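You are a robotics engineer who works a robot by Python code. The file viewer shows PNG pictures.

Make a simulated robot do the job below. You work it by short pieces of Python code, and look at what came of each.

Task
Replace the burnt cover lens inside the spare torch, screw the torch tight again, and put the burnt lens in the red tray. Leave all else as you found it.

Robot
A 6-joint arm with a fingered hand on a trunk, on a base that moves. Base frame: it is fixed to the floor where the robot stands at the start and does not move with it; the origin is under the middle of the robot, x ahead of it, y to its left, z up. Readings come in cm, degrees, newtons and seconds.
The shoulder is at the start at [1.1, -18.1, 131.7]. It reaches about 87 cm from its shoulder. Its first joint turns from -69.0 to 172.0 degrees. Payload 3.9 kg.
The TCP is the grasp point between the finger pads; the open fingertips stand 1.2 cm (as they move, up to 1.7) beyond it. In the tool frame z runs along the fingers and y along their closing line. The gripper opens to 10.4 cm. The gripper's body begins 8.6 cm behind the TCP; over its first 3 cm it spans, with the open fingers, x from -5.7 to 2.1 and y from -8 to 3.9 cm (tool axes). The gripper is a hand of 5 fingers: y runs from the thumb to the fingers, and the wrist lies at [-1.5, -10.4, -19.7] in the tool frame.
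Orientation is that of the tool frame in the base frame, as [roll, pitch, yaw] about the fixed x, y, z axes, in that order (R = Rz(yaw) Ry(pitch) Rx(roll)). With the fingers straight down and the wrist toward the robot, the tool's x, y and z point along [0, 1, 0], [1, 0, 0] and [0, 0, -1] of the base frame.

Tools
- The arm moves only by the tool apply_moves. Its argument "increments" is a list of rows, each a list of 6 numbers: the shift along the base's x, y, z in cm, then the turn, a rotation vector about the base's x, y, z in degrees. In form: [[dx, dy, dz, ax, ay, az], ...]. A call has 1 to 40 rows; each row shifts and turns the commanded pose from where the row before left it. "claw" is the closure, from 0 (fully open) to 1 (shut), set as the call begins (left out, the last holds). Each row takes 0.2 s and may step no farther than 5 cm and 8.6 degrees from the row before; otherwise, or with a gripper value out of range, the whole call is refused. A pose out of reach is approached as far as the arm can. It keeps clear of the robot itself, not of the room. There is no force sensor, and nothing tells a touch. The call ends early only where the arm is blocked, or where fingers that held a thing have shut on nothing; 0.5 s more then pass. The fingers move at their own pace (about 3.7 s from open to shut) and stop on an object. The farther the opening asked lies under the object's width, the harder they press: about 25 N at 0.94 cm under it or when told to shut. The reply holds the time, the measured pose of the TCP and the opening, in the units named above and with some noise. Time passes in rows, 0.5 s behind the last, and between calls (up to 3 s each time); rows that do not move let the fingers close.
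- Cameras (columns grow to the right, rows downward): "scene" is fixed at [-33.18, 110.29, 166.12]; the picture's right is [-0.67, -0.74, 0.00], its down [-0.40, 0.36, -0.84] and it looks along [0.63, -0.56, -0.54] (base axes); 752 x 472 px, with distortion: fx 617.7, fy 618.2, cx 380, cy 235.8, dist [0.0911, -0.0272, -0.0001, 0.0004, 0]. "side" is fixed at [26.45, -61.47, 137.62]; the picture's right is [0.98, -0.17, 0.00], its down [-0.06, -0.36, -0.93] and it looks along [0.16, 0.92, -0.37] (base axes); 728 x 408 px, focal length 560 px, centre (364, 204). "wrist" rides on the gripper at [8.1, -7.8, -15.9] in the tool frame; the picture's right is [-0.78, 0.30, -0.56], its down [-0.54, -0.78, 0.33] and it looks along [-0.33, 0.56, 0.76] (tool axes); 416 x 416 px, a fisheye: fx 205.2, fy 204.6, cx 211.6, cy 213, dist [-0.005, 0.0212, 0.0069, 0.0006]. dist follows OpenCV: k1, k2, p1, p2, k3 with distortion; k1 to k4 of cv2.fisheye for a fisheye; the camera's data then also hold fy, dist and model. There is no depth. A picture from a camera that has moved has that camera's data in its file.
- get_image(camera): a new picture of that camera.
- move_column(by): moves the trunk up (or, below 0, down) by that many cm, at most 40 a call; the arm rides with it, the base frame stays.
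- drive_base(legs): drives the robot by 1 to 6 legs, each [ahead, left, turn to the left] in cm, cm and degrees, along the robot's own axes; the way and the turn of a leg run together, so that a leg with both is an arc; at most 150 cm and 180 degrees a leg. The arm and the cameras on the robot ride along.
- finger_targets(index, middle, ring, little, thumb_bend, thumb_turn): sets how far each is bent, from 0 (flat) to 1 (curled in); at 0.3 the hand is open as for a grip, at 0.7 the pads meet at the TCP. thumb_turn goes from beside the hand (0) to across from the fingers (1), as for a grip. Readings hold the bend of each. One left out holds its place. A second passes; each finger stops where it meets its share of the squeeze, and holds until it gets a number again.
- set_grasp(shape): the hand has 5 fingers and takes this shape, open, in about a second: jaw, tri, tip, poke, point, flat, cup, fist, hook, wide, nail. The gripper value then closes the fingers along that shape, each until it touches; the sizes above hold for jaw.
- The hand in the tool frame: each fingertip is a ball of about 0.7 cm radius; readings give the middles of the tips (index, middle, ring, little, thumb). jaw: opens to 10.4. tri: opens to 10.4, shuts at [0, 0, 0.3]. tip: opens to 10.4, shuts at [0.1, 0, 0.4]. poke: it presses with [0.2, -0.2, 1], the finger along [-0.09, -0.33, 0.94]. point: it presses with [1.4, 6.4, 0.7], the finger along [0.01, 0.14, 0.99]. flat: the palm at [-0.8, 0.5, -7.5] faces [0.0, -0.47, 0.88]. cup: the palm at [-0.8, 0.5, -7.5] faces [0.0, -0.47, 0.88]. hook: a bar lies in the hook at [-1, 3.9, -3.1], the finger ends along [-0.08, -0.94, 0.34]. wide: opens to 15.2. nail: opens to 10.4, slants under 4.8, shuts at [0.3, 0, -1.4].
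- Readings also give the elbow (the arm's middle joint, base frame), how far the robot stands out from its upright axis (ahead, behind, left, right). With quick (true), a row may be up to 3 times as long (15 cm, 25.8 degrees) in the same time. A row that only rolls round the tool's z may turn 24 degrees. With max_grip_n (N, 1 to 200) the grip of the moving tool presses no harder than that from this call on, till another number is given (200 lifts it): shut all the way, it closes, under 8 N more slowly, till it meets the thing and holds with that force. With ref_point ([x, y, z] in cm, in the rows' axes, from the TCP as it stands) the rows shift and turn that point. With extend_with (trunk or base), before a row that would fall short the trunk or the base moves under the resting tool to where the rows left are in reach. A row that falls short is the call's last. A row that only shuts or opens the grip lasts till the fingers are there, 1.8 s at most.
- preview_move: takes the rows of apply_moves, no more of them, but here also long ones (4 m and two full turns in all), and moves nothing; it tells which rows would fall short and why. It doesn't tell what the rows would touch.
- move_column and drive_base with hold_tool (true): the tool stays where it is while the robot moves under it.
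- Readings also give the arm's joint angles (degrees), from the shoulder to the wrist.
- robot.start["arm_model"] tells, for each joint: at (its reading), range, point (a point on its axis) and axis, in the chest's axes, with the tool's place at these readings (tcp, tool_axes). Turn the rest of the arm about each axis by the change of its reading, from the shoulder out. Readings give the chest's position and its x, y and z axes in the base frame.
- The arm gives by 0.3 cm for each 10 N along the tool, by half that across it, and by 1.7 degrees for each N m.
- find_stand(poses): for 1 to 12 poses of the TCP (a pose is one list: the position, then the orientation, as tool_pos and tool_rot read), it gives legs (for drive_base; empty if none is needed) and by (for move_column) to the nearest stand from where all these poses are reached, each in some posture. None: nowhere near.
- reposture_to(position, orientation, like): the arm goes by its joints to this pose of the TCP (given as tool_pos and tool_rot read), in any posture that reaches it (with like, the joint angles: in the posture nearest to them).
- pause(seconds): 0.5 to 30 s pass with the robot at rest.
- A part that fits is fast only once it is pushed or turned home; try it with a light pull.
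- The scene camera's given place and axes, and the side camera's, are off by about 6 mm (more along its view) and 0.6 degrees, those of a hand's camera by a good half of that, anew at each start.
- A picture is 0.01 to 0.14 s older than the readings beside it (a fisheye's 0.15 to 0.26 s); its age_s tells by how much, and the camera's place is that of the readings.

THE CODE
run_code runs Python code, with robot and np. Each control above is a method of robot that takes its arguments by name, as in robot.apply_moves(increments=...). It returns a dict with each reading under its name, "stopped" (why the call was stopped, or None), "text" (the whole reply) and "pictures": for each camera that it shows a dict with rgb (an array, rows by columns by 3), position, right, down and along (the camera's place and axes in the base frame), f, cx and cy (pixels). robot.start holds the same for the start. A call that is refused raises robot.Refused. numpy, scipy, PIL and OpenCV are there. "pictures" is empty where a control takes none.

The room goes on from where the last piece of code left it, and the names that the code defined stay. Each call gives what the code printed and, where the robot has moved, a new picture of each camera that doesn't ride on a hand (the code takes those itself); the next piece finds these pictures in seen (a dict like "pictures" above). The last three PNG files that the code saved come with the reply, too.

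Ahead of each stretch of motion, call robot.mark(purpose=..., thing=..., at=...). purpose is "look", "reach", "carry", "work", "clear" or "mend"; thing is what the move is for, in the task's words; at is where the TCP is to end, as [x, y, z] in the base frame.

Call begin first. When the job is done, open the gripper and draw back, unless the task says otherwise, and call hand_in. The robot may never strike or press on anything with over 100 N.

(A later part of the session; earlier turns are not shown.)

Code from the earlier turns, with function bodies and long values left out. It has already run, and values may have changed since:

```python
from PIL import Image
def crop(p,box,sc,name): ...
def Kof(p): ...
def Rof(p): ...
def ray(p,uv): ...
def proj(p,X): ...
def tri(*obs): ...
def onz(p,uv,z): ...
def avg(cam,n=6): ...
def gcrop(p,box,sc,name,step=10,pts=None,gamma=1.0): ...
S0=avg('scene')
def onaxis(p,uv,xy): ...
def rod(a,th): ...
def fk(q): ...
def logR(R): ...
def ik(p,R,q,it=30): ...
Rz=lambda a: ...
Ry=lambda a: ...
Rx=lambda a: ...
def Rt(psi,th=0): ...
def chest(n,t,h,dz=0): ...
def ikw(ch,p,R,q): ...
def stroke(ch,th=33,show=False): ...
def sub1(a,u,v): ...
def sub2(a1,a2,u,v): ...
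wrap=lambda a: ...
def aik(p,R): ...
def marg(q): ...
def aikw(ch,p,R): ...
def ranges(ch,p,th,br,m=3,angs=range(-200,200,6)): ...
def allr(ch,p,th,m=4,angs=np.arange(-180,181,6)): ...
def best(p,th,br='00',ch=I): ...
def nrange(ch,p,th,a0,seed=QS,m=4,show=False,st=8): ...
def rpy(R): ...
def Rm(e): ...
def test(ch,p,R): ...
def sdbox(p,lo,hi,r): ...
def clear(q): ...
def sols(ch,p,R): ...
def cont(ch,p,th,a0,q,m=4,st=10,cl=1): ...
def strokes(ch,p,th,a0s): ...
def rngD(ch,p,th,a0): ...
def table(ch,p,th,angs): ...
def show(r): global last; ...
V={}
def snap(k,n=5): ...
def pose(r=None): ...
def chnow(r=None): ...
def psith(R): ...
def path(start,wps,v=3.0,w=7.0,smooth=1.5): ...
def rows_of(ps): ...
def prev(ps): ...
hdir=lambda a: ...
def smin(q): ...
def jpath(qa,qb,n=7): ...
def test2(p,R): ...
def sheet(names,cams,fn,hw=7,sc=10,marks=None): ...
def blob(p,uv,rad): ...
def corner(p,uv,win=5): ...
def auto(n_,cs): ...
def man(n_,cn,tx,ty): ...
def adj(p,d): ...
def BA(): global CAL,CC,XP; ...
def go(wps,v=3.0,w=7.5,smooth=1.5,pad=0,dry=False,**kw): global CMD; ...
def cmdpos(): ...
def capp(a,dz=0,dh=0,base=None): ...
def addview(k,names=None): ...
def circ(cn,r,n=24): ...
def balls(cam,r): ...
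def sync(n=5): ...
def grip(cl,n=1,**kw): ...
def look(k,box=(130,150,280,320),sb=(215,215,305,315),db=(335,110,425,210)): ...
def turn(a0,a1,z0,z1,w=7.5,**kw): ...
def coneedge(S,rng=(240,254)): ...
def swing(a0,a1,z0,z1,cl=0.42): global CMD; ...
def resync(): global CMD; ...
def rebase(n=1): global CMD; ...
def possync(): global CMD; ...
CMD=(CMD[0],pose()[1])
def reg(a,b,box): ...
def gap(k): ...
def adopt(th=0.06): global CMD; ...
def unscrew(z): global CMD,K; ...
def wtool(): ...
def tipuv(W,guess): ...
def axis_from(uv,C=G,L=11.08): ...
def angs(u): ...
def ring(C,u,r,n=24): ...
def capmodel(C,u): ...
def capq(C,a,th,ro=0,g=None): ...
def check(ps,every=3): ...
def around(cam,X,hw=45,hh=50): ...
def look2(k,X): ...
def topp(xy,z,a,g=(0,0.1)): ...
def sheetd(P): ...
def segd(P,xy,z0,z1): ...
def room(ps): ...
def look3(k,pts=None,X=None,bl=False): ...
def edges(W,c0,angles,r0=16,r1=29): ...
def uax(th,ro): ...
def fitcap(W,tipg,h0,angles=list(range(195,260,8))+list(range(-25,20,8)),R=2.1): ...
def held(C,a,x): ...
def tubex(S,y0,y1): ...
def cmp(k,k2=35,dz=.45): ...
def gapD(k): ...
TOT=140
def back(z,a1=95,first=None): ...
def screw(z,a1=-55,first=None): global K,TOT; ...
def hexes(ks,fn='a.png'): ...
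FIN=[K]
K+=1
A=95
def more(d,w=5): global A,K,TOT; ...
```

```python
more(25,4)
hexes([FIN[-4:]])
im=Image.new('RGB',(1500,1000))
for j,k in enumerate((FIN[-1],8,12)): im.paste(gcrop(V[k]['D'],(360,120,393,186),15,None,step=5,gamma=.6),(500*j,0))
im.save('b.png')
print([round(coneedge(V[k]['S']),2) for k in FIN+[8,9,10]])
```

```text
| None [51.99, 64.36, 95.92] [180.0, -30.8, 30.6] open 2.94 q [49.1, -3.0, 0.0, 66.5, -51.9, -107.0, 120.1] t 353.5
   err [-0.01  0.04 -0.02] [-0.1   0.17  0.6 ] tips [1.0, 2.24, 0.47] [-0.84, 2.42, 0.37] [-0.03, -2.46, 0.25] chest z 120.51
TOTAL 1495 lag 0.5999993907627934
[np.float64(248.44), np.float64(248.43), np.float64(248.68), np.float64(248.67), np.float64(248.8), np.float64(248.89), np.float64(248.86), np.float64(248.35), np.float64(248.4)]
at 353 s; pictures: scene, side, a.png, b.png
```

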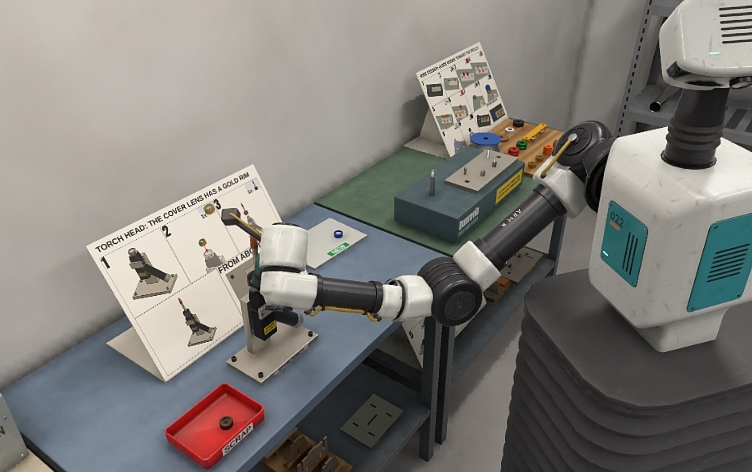

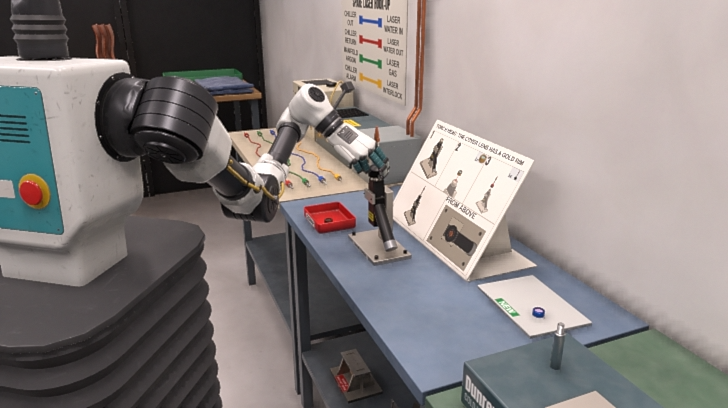

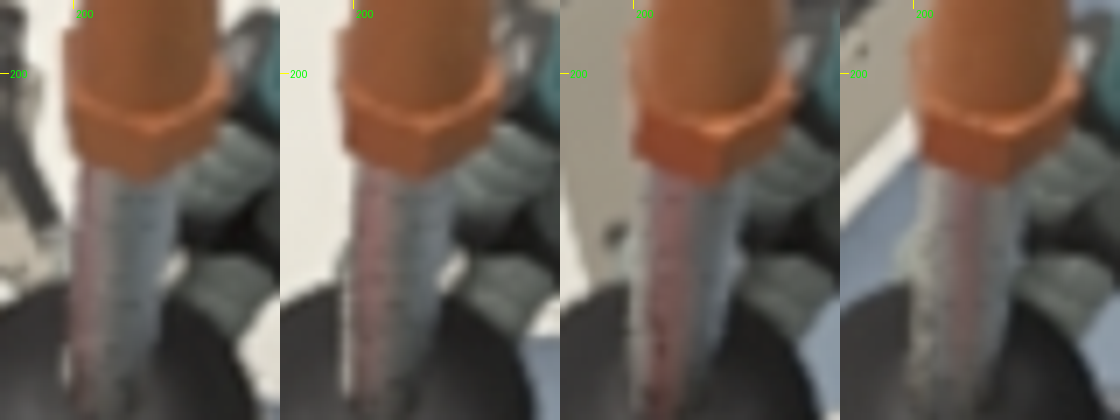

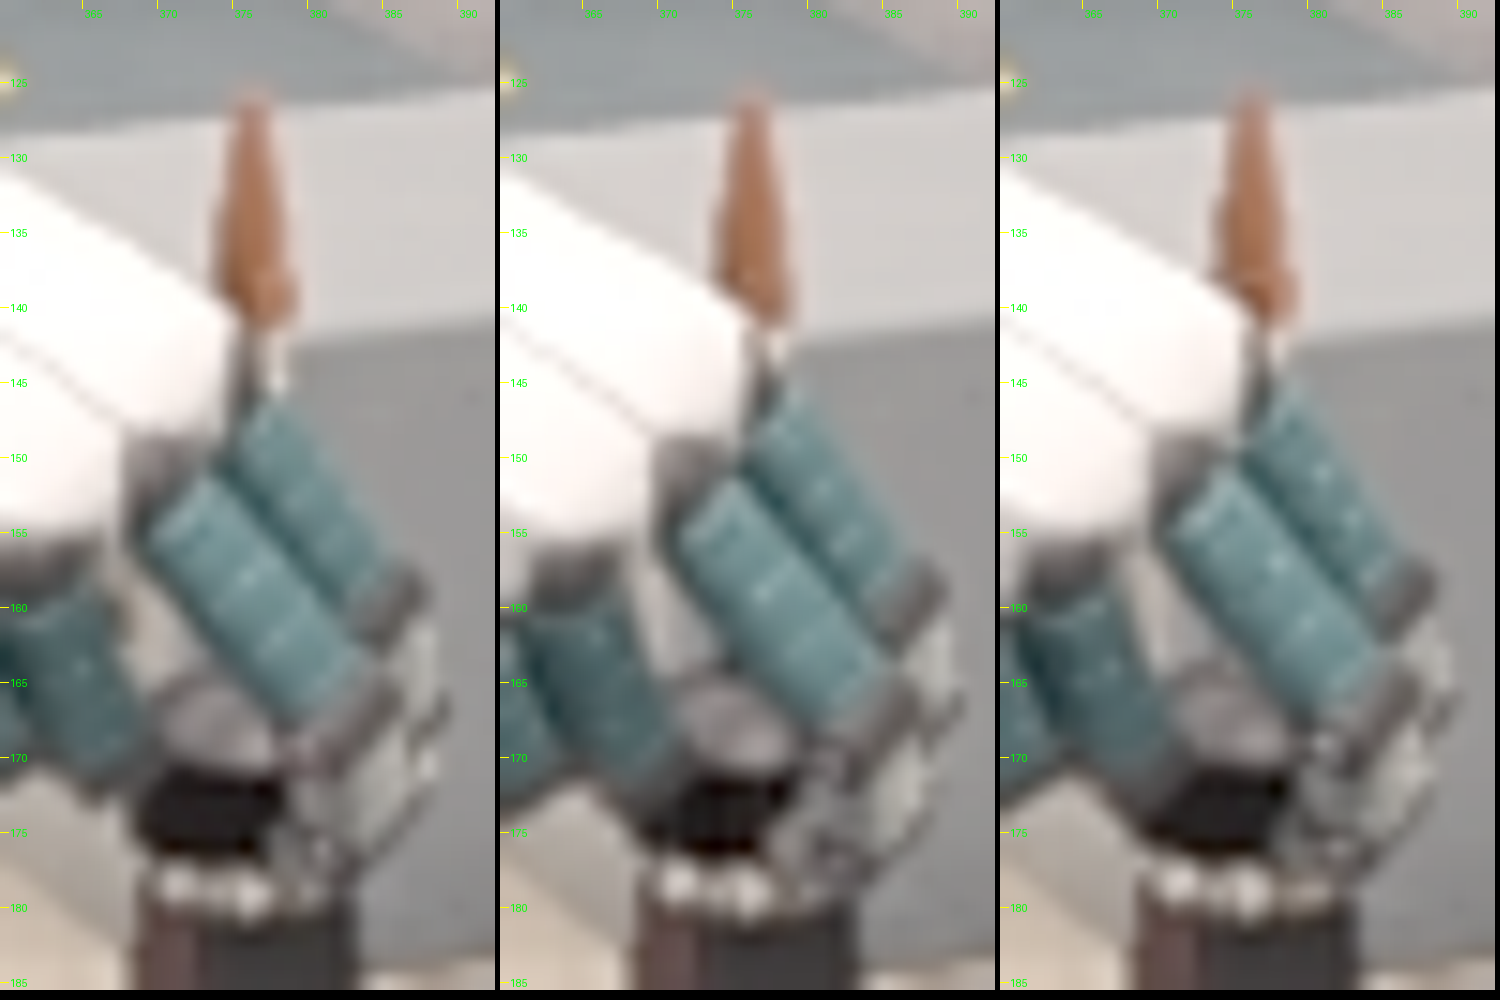

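```python
more(9,3)
hexes([FIN[-4:]])
```

```text
| None [51.95, 64.38, 95.9] [179.8, -30.5, 21.8] open 2.94 q [53.5, -3.1, 0.0, 57.8, -51.8, -111.1, 129.3] t 354.7
   err [-0.05  0.03 -0.04] [-0.34  0.4   0.7 ] tips [1.0, 2.24, 0.47] [-0.84, 2.42, 0.37] [-0.03, -2.46, 0.25] chest z 120.51
TOTAL 1504 lag 0.6977353813681921
at 355 s; pictures: scene, side, a.png
```

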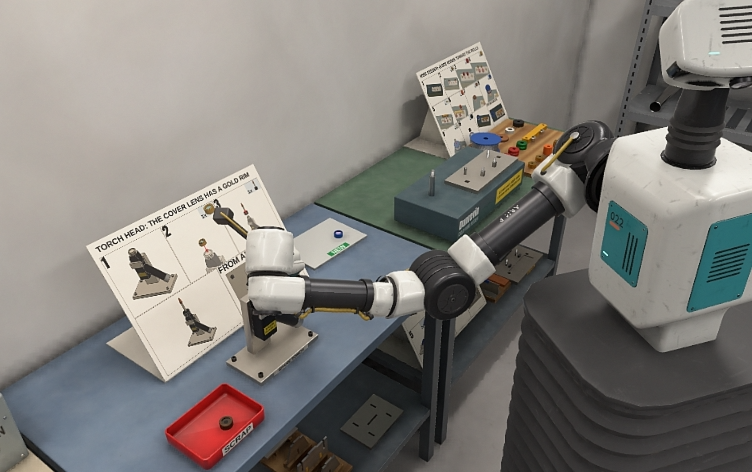

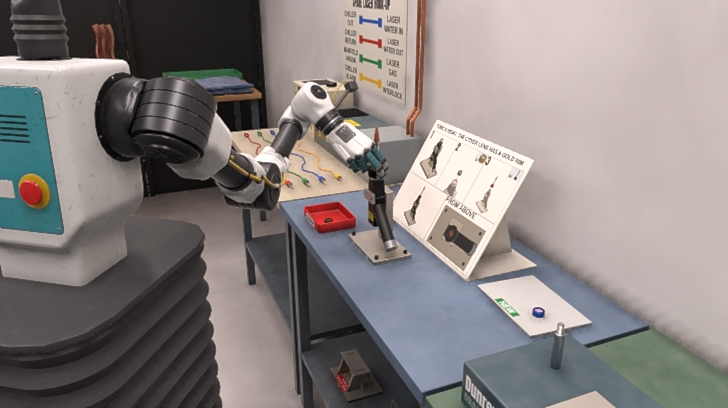

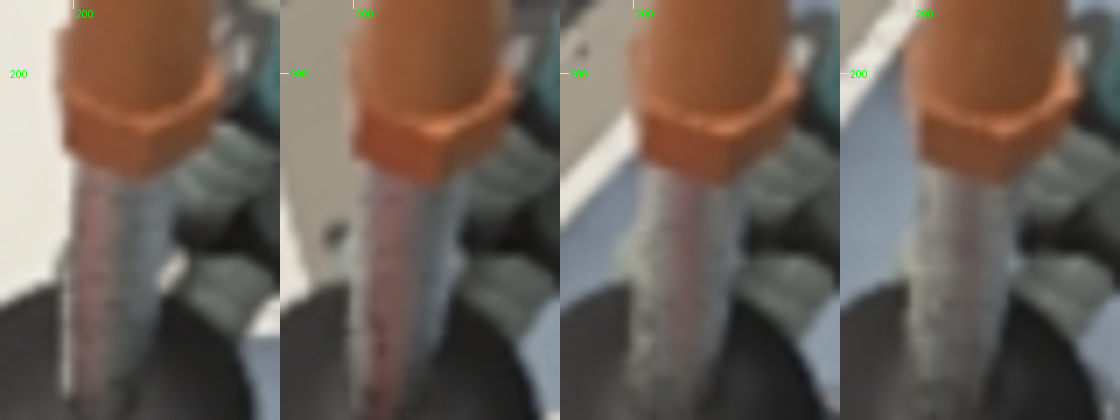

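```python
back(-.03,a1=15); grip(1.0); snap(K); FIN=[K]; K+=1; A=15
robot.mark(purpose='work',thing='torch nose (tighten)',at=capp(-10)[0].tolist())
more(22,4)
hexes([FIN])
```

```text
possync [-0.01 -0.03  0.09]
| None [51.95, 64.38, 95.9] [179.9, -30.5, 21.2] open 6.07 q [53.8, -3.1, 0.0, 57.2, -51.7, -111.3, 130.0] t 356.2
   err [-0.05  0.03 -0.13] [-0.26  0.44  0.15] tips [0.88, 3.66, 0.35] [-0.83, 3.7, 0.44] [-0.03, -3.89, 0.28]
   possync [-0.02 -0.07 -0.03]
| None [52.1, 64.31, 95.89] [-179.9, -31.0, 104.8] open 6.02 q [29.6, 20.1, 0.0, 104.3, 6.6, -85.4, 62.9] t 359.6
   err [-0.09  0.13 -0.06] [-0.02  0.08 -0.15] tips [0.88, 3.66, 0.35] [-0.83, 3.7, 0.44] [-0.03, -3.89, 0.28] chest z 120.32
| None [52.12, 64.42, 95.8] [-180.0, -31.0, 104.9] open 3.03 q [29.6, 20.0, 0.0, 104.3, 6.5, -85.4, 62.9] t 361.5
   err [-0.07  0.24 -0.15] [ 0.   0.  -0.1] tips [1.01, 2.33, 0.37] [-0.95, 2.42, 0.35] [0.11, -2.49, 0.32]
| None [52.16, 64.53, 95.97] [-179.5, -31.1, 83.8] open 2.95 q [32.6, 9.1, 0.0, 100.1, -17.5, -89.9, 74.9] t 363.4
   err [0.04 0.34 0.03] [0.15 0.41 1.06] tips [1.04, 2.27, 0.35] [-0.85, 2.48, 0.49] [-0.3, -2.4, 0.18] chest z 120.59
TOTAL 1526 lag 1.0578890524348503
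at 363 s; pictures: scene, side, a.png
```

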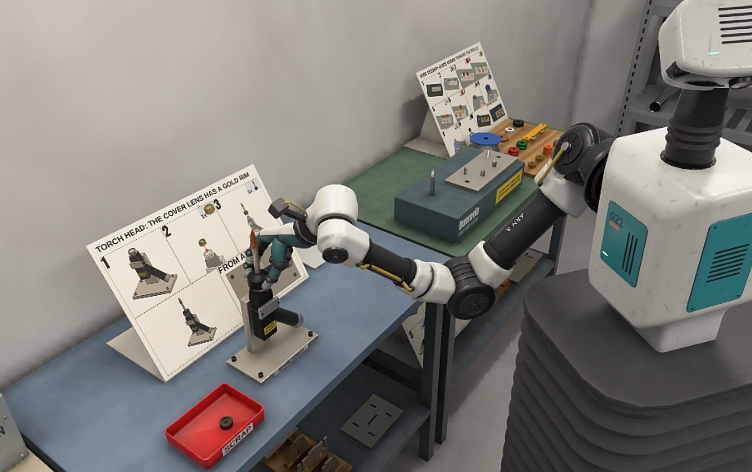

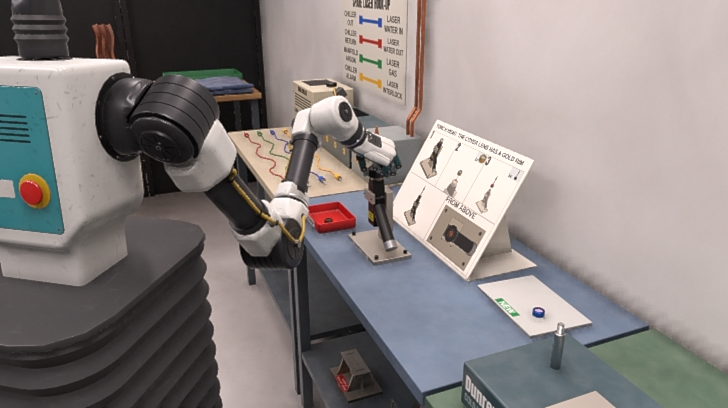

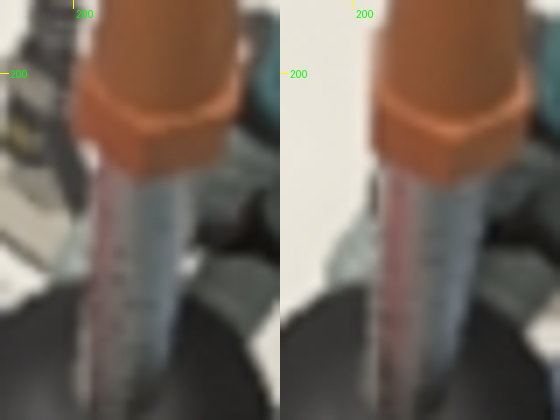

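```python
more(13,3.5)
hexes([FIN])
im=Image.new('RGB',(1500,700))
for j,k in enumerate(FIN): im.paste(gcrop(V[k]['W'],(195,188,227,222),15,None,step=5,gamma=.8),(500*j,0))
im.save('b.png')
```

```text
| None [52.11, 64.36, 95.81] [179.7, -30.7, 71.7] open 2.99 q [35.4, 3.8, 0.0, 94.3, -30.7, -91.9, 83.4] t 364.9
   err [ 0.03  0.15 -0.13] [-0.37 -0.14  1.55] tips [1.03, 2.28, 0.37] [-1.05, 2.48, 0.49] [-0.17, -2.43, 0.21] chest z 120.59
TOTAL 1539 lag 1.5461554015563526
at 365 s; pictures: scene, side, a.png, b.png
```

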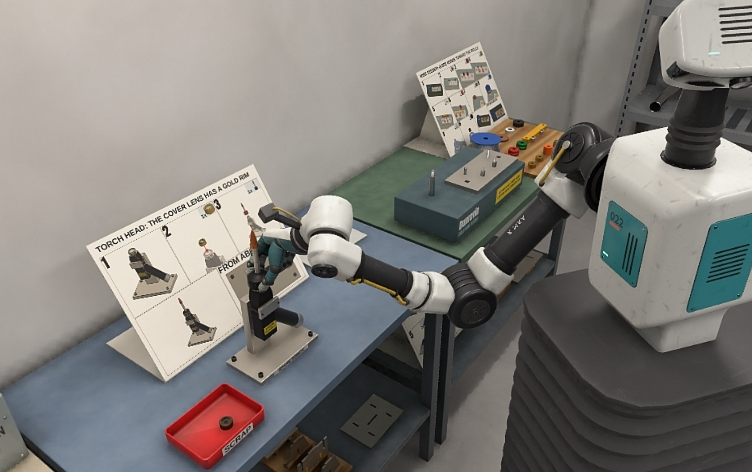

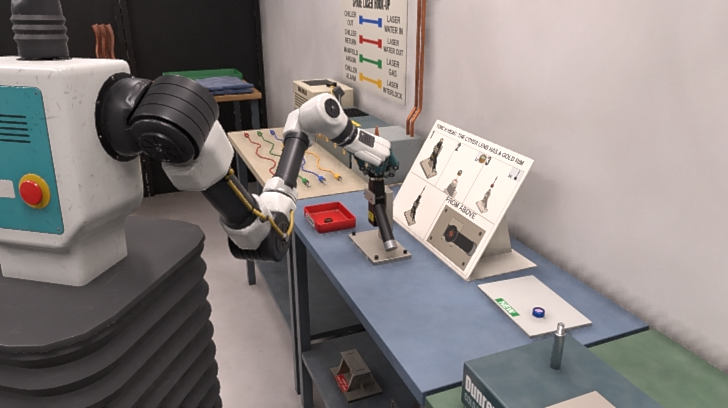

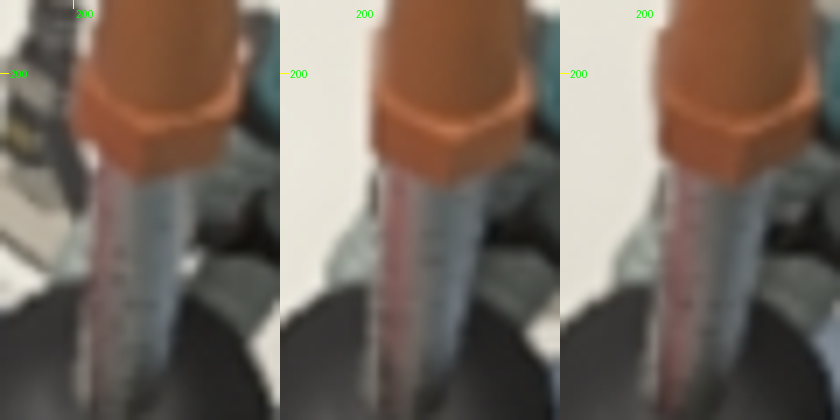

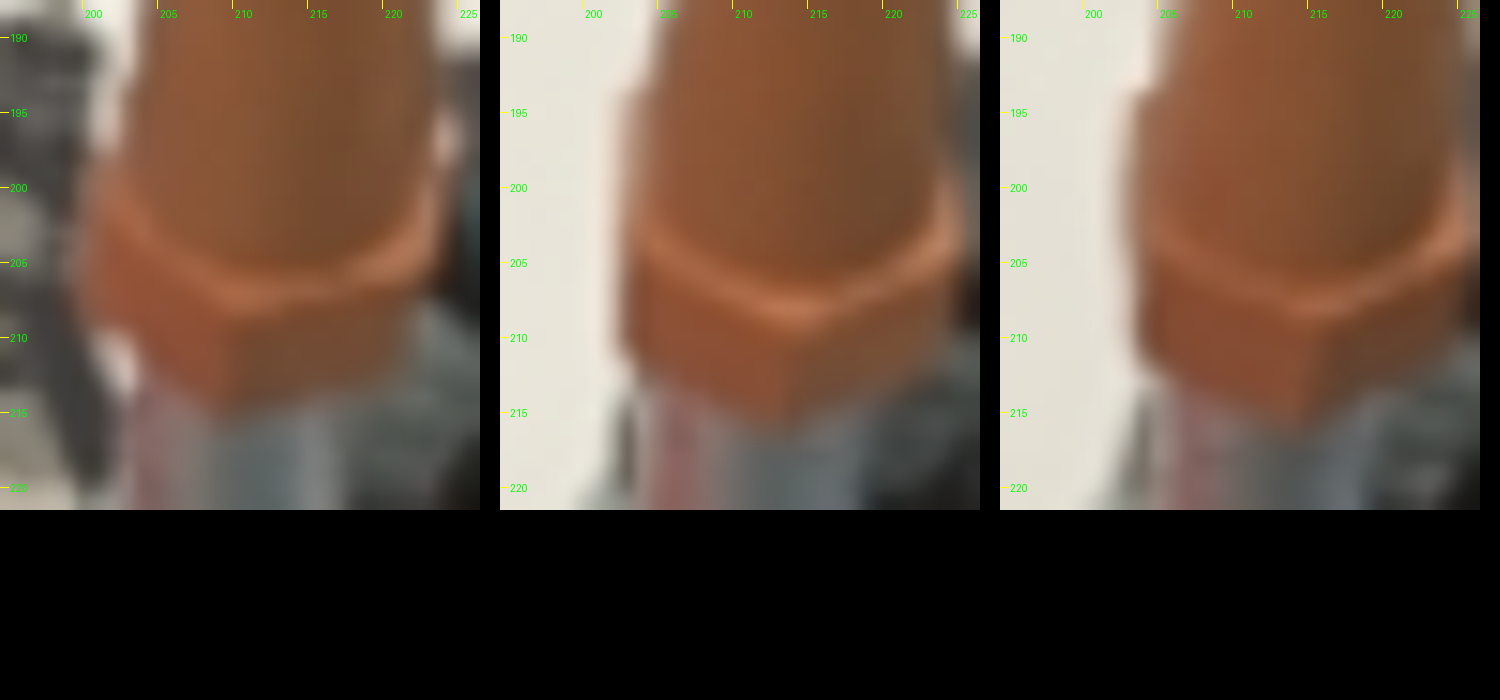

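```python
more(13,3.5)
im=Image.new('RGB',(1500,510))
for j,k in enumerate(FIN[-3:]): im.paste(gcrop(V[k]['W'],(197,188,229,222),15,None,step=5,gamma=.8),(500*j,0))
im.save('b.png'); look(FIN[-1])
```

```text
| None [52.11, 64.13, 95.83] [179.8, -30.6, 58.3] open 2.99 q [38.7, 0.2, 0.0, 87.1, -41.2, -95.6, 94.2] t 366.3
   err [ 0.06 -0.11 -0.11] [-0.43  0.07  1.2 ] tips [0.92, 2.27, 0.33] [-0.92, 2.36, 0.42] [-0.09, -2.51, 0.17] chest z 120.51
TOTAL 1552 lag 1.1975849650208623
at 366 s; pictures: scene, side, b.png, l88.png
```

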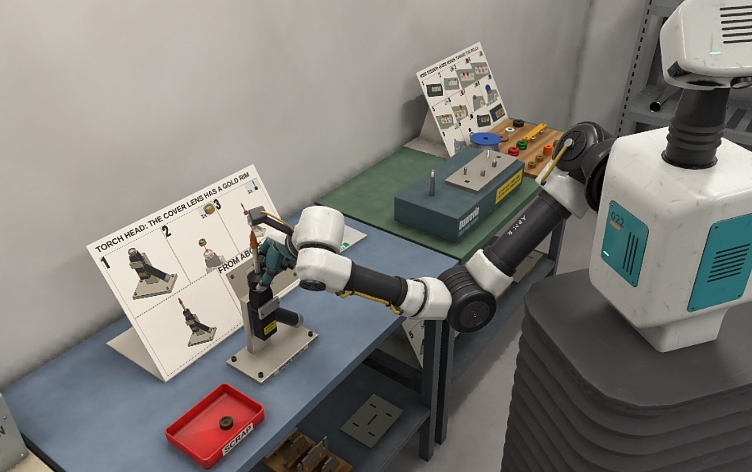

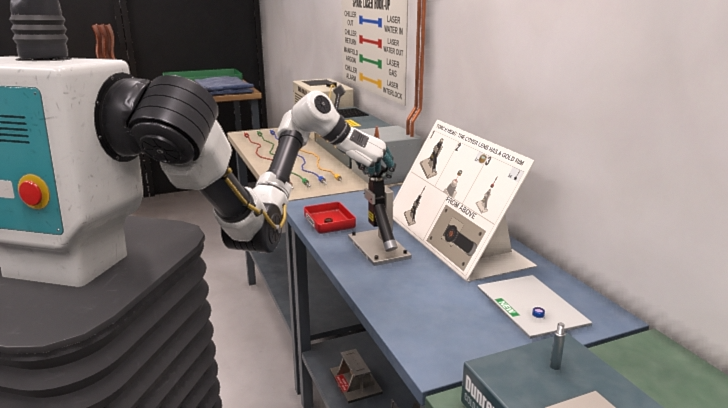

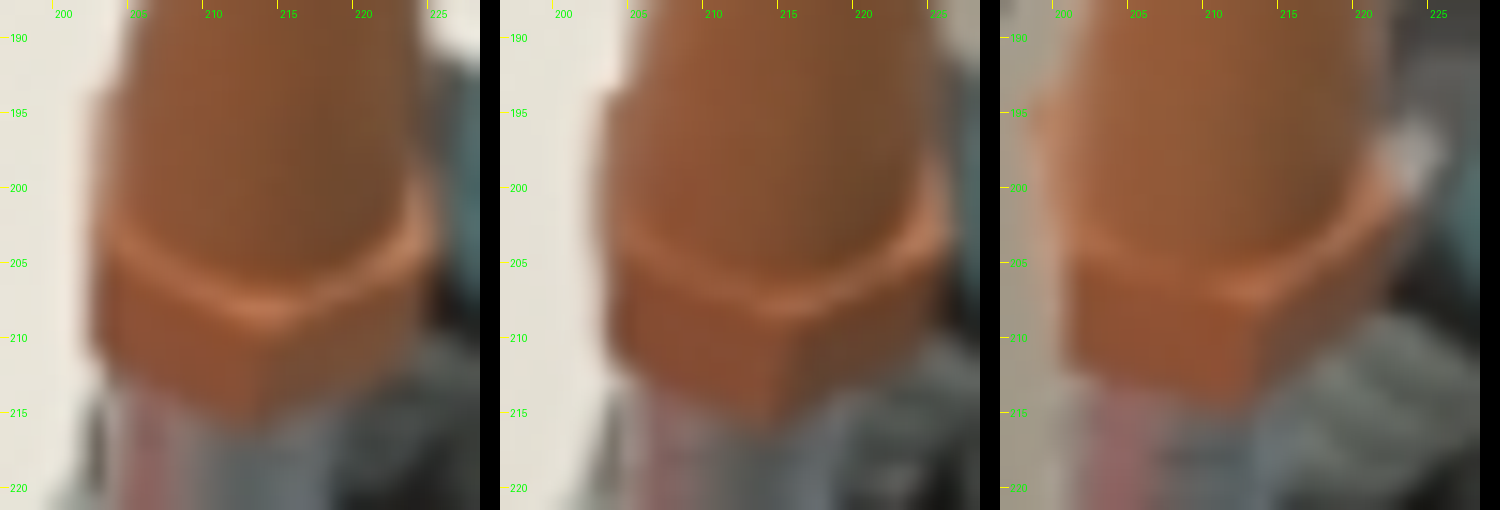

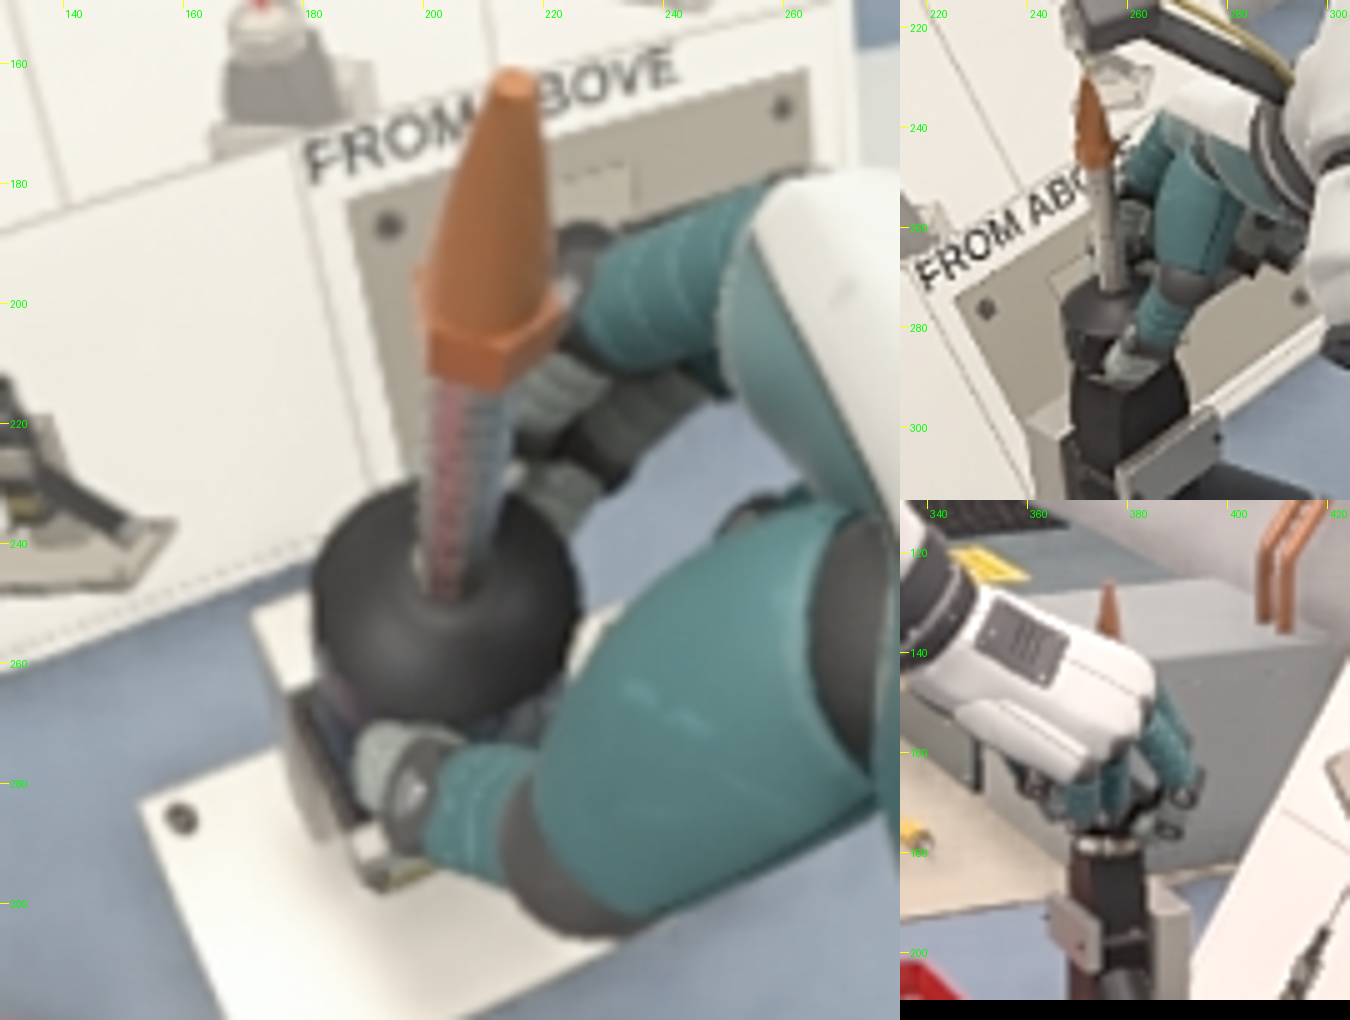

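```python
END=(np.array([46.5,54.5,97.]),Rt(-12,31))
robot.mark(purpose='clear',thing='spare torch',at=[46.5,54.5,109])
grip(0.35); adopt()
snap(K); KR=K; K+=1
WP=[capp(-31,.3,-3.5)+(1.8,),END]
print(check(path(CMD,WP),2))
go(WP,claw=0.0)
r=robot.move_column(by=12); show(r)
snap(K,10)
gcrop(V[K]['S'],(150,200,380,472),4,'a.png',step=50)
im=Image.new('RGB',(1500,1020))
for j,(k,cn,b) in enumerate([(0,'S',(243,218,273,303)),(K,'S',(243,218,273,303)),(0,'D',(361,115,391,200)),(K,'D',(361,115,391,200))]): im.paste(gcrop(V[k][cn],b,12,None,gamma=.7),(375*j,0))
im.save('b.png')
d=np.abs(V[K]['S']['rgb'].astype(int)-S0['rgb']).clip(0,63).astype(np.uint8)*4; Image.fromarray(d).save('c.png')
print(gap(0),gap(K),coneedge(S0),coneedge(V[K]['S']),reg(S0,V[K]['S'],(252,266,263,283)))
```

```text
| None [52.13, 64.2, 95.86] [179.8, -30.7, 57.3] open 6.63 q [39.1, 0.0, 0.0, 86.4, -41.8, -95.9, 95.1] t 367.8
   err [ 0.08 -0.04 -0.08] [-0.35  0.02  0.2 ] tips [0.95, 4.16, 0.39] [-0.9, 4.15, 0.36] [0.01, -4.2, 0.27]
   possync [-0.03 -0.01 -0.01]
0 True [52.  64.2 95.9] -33 [ 39.   1.   0.  86. -41. -96.  96.] 2.0 -14.9 [23. 39. 95.]
2 True [51.1 62.7 96.1] -32 [ 36.   1.   0.  92. -41. -97.  93.] 1.1 -15.3 [22. 38. 94.]
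4 True [49.1 59.2 96.5] -25 [ 30.   2.   0. 105. -36. -99.  85.] -0.8 -15.6 [22. 35. 92.]
6 True [46.9 55.2 96.9] -14 [  21.    7.    0.  121.  -25. -102.   77.] -2.0 -12.0 [23. 30. 90.]
7 True [46.5 54.5 97. ] -12 [  20.    8.    0.  123.  -23. -102.   77.] -1.9 -11.2 [23. 29. 90.]
11.2
| None [46.53, 54.56, 97.08] [179.6, -31.1, 78.4] open 10.18 q [20.2, 6.9, 0.0, 123.4, -24.8, -102.4, 75.0] t 369.7
   err [0.03 0.06 0.08] [ 0.03 -0.36  0.19] tips [0.86, 5.79, 0.32] [-0.89, 5.95, 0.43] [-0.01, -5.94, 0.1] chest z 120.54
| None [46.46, 54.43, 108.86] [179.7, -31.0, 78.2] open 10.18 q [18.2, 6.6, 0.0, 120.0, -24.8, -100.4, 75.7] t 371.7
0.222 0.178 248.69491753661418 248.66024297674386 0.05
at 372 s; pictures: scene, side, a.png, b.png, c.png
```

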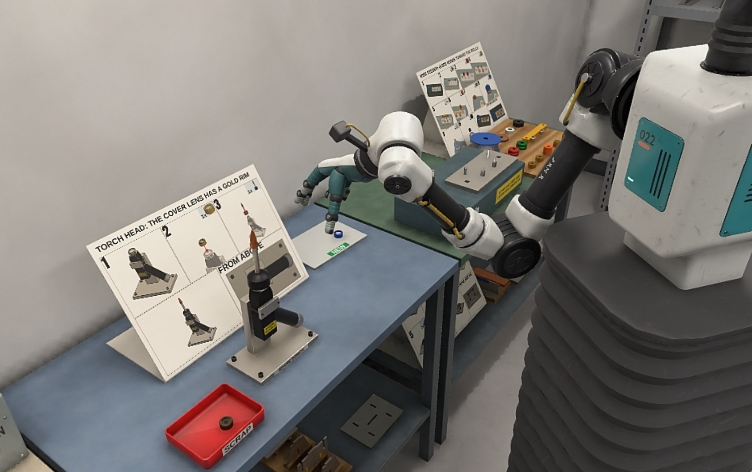

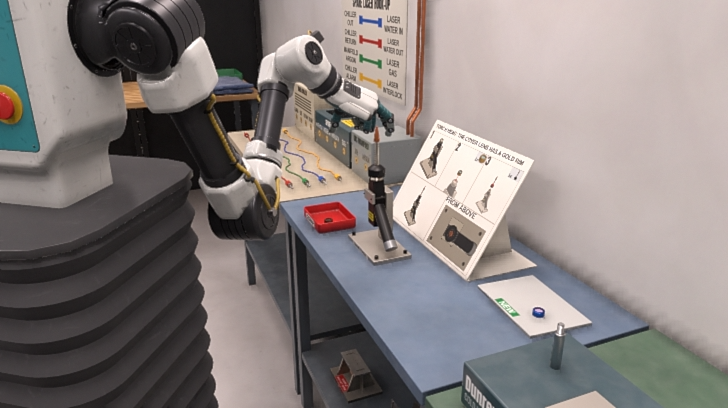

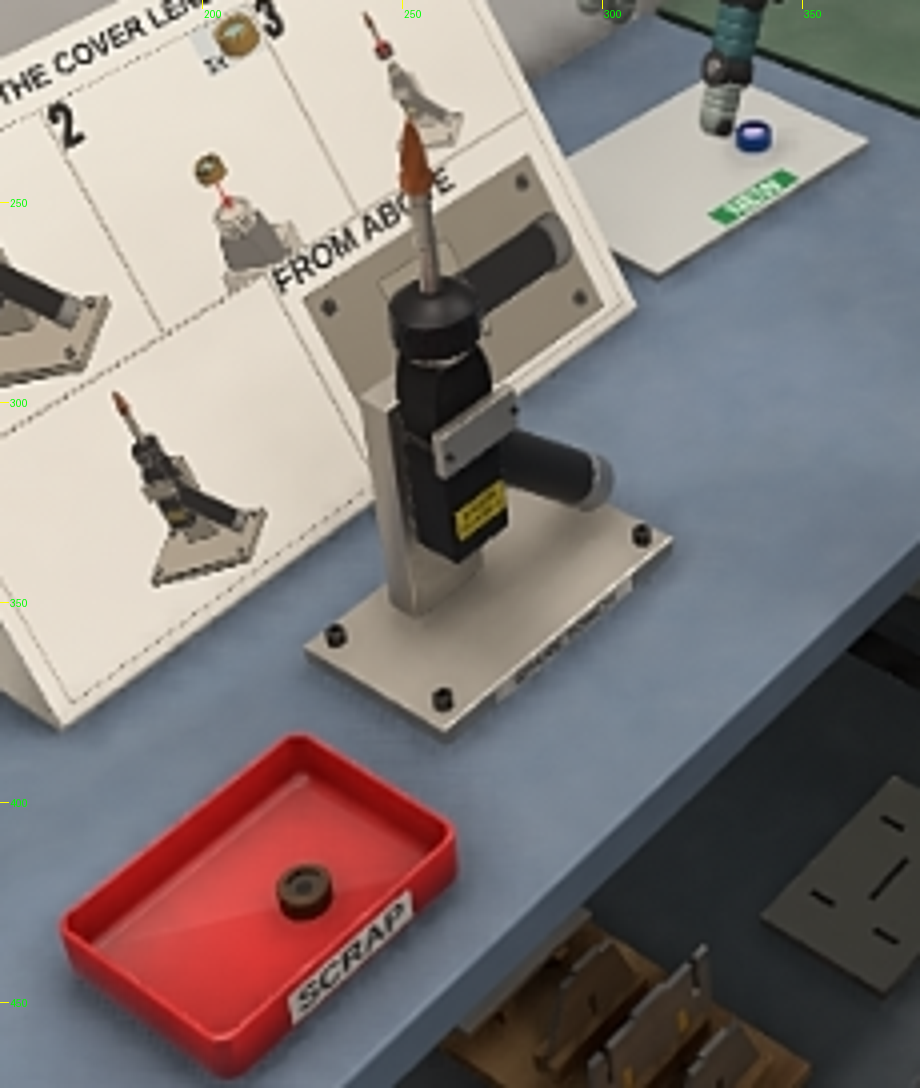

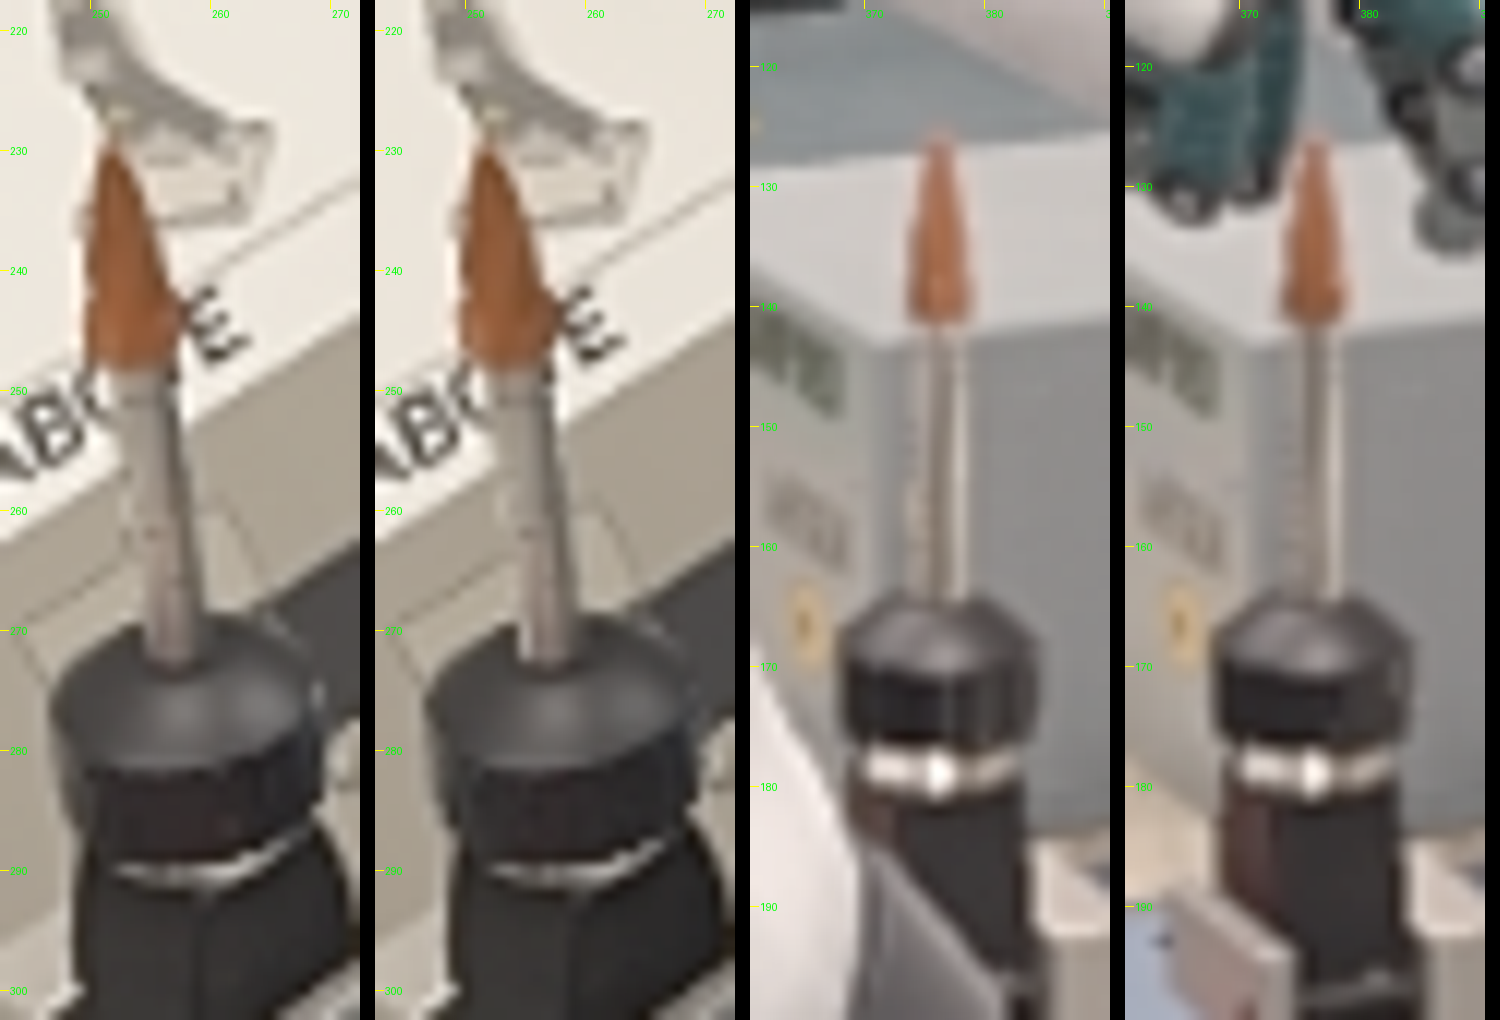

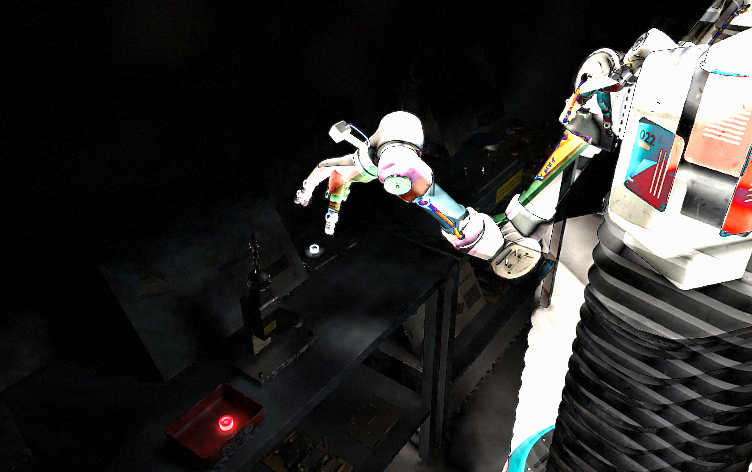

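Request:
hand_in()

```text
Handed in.
```

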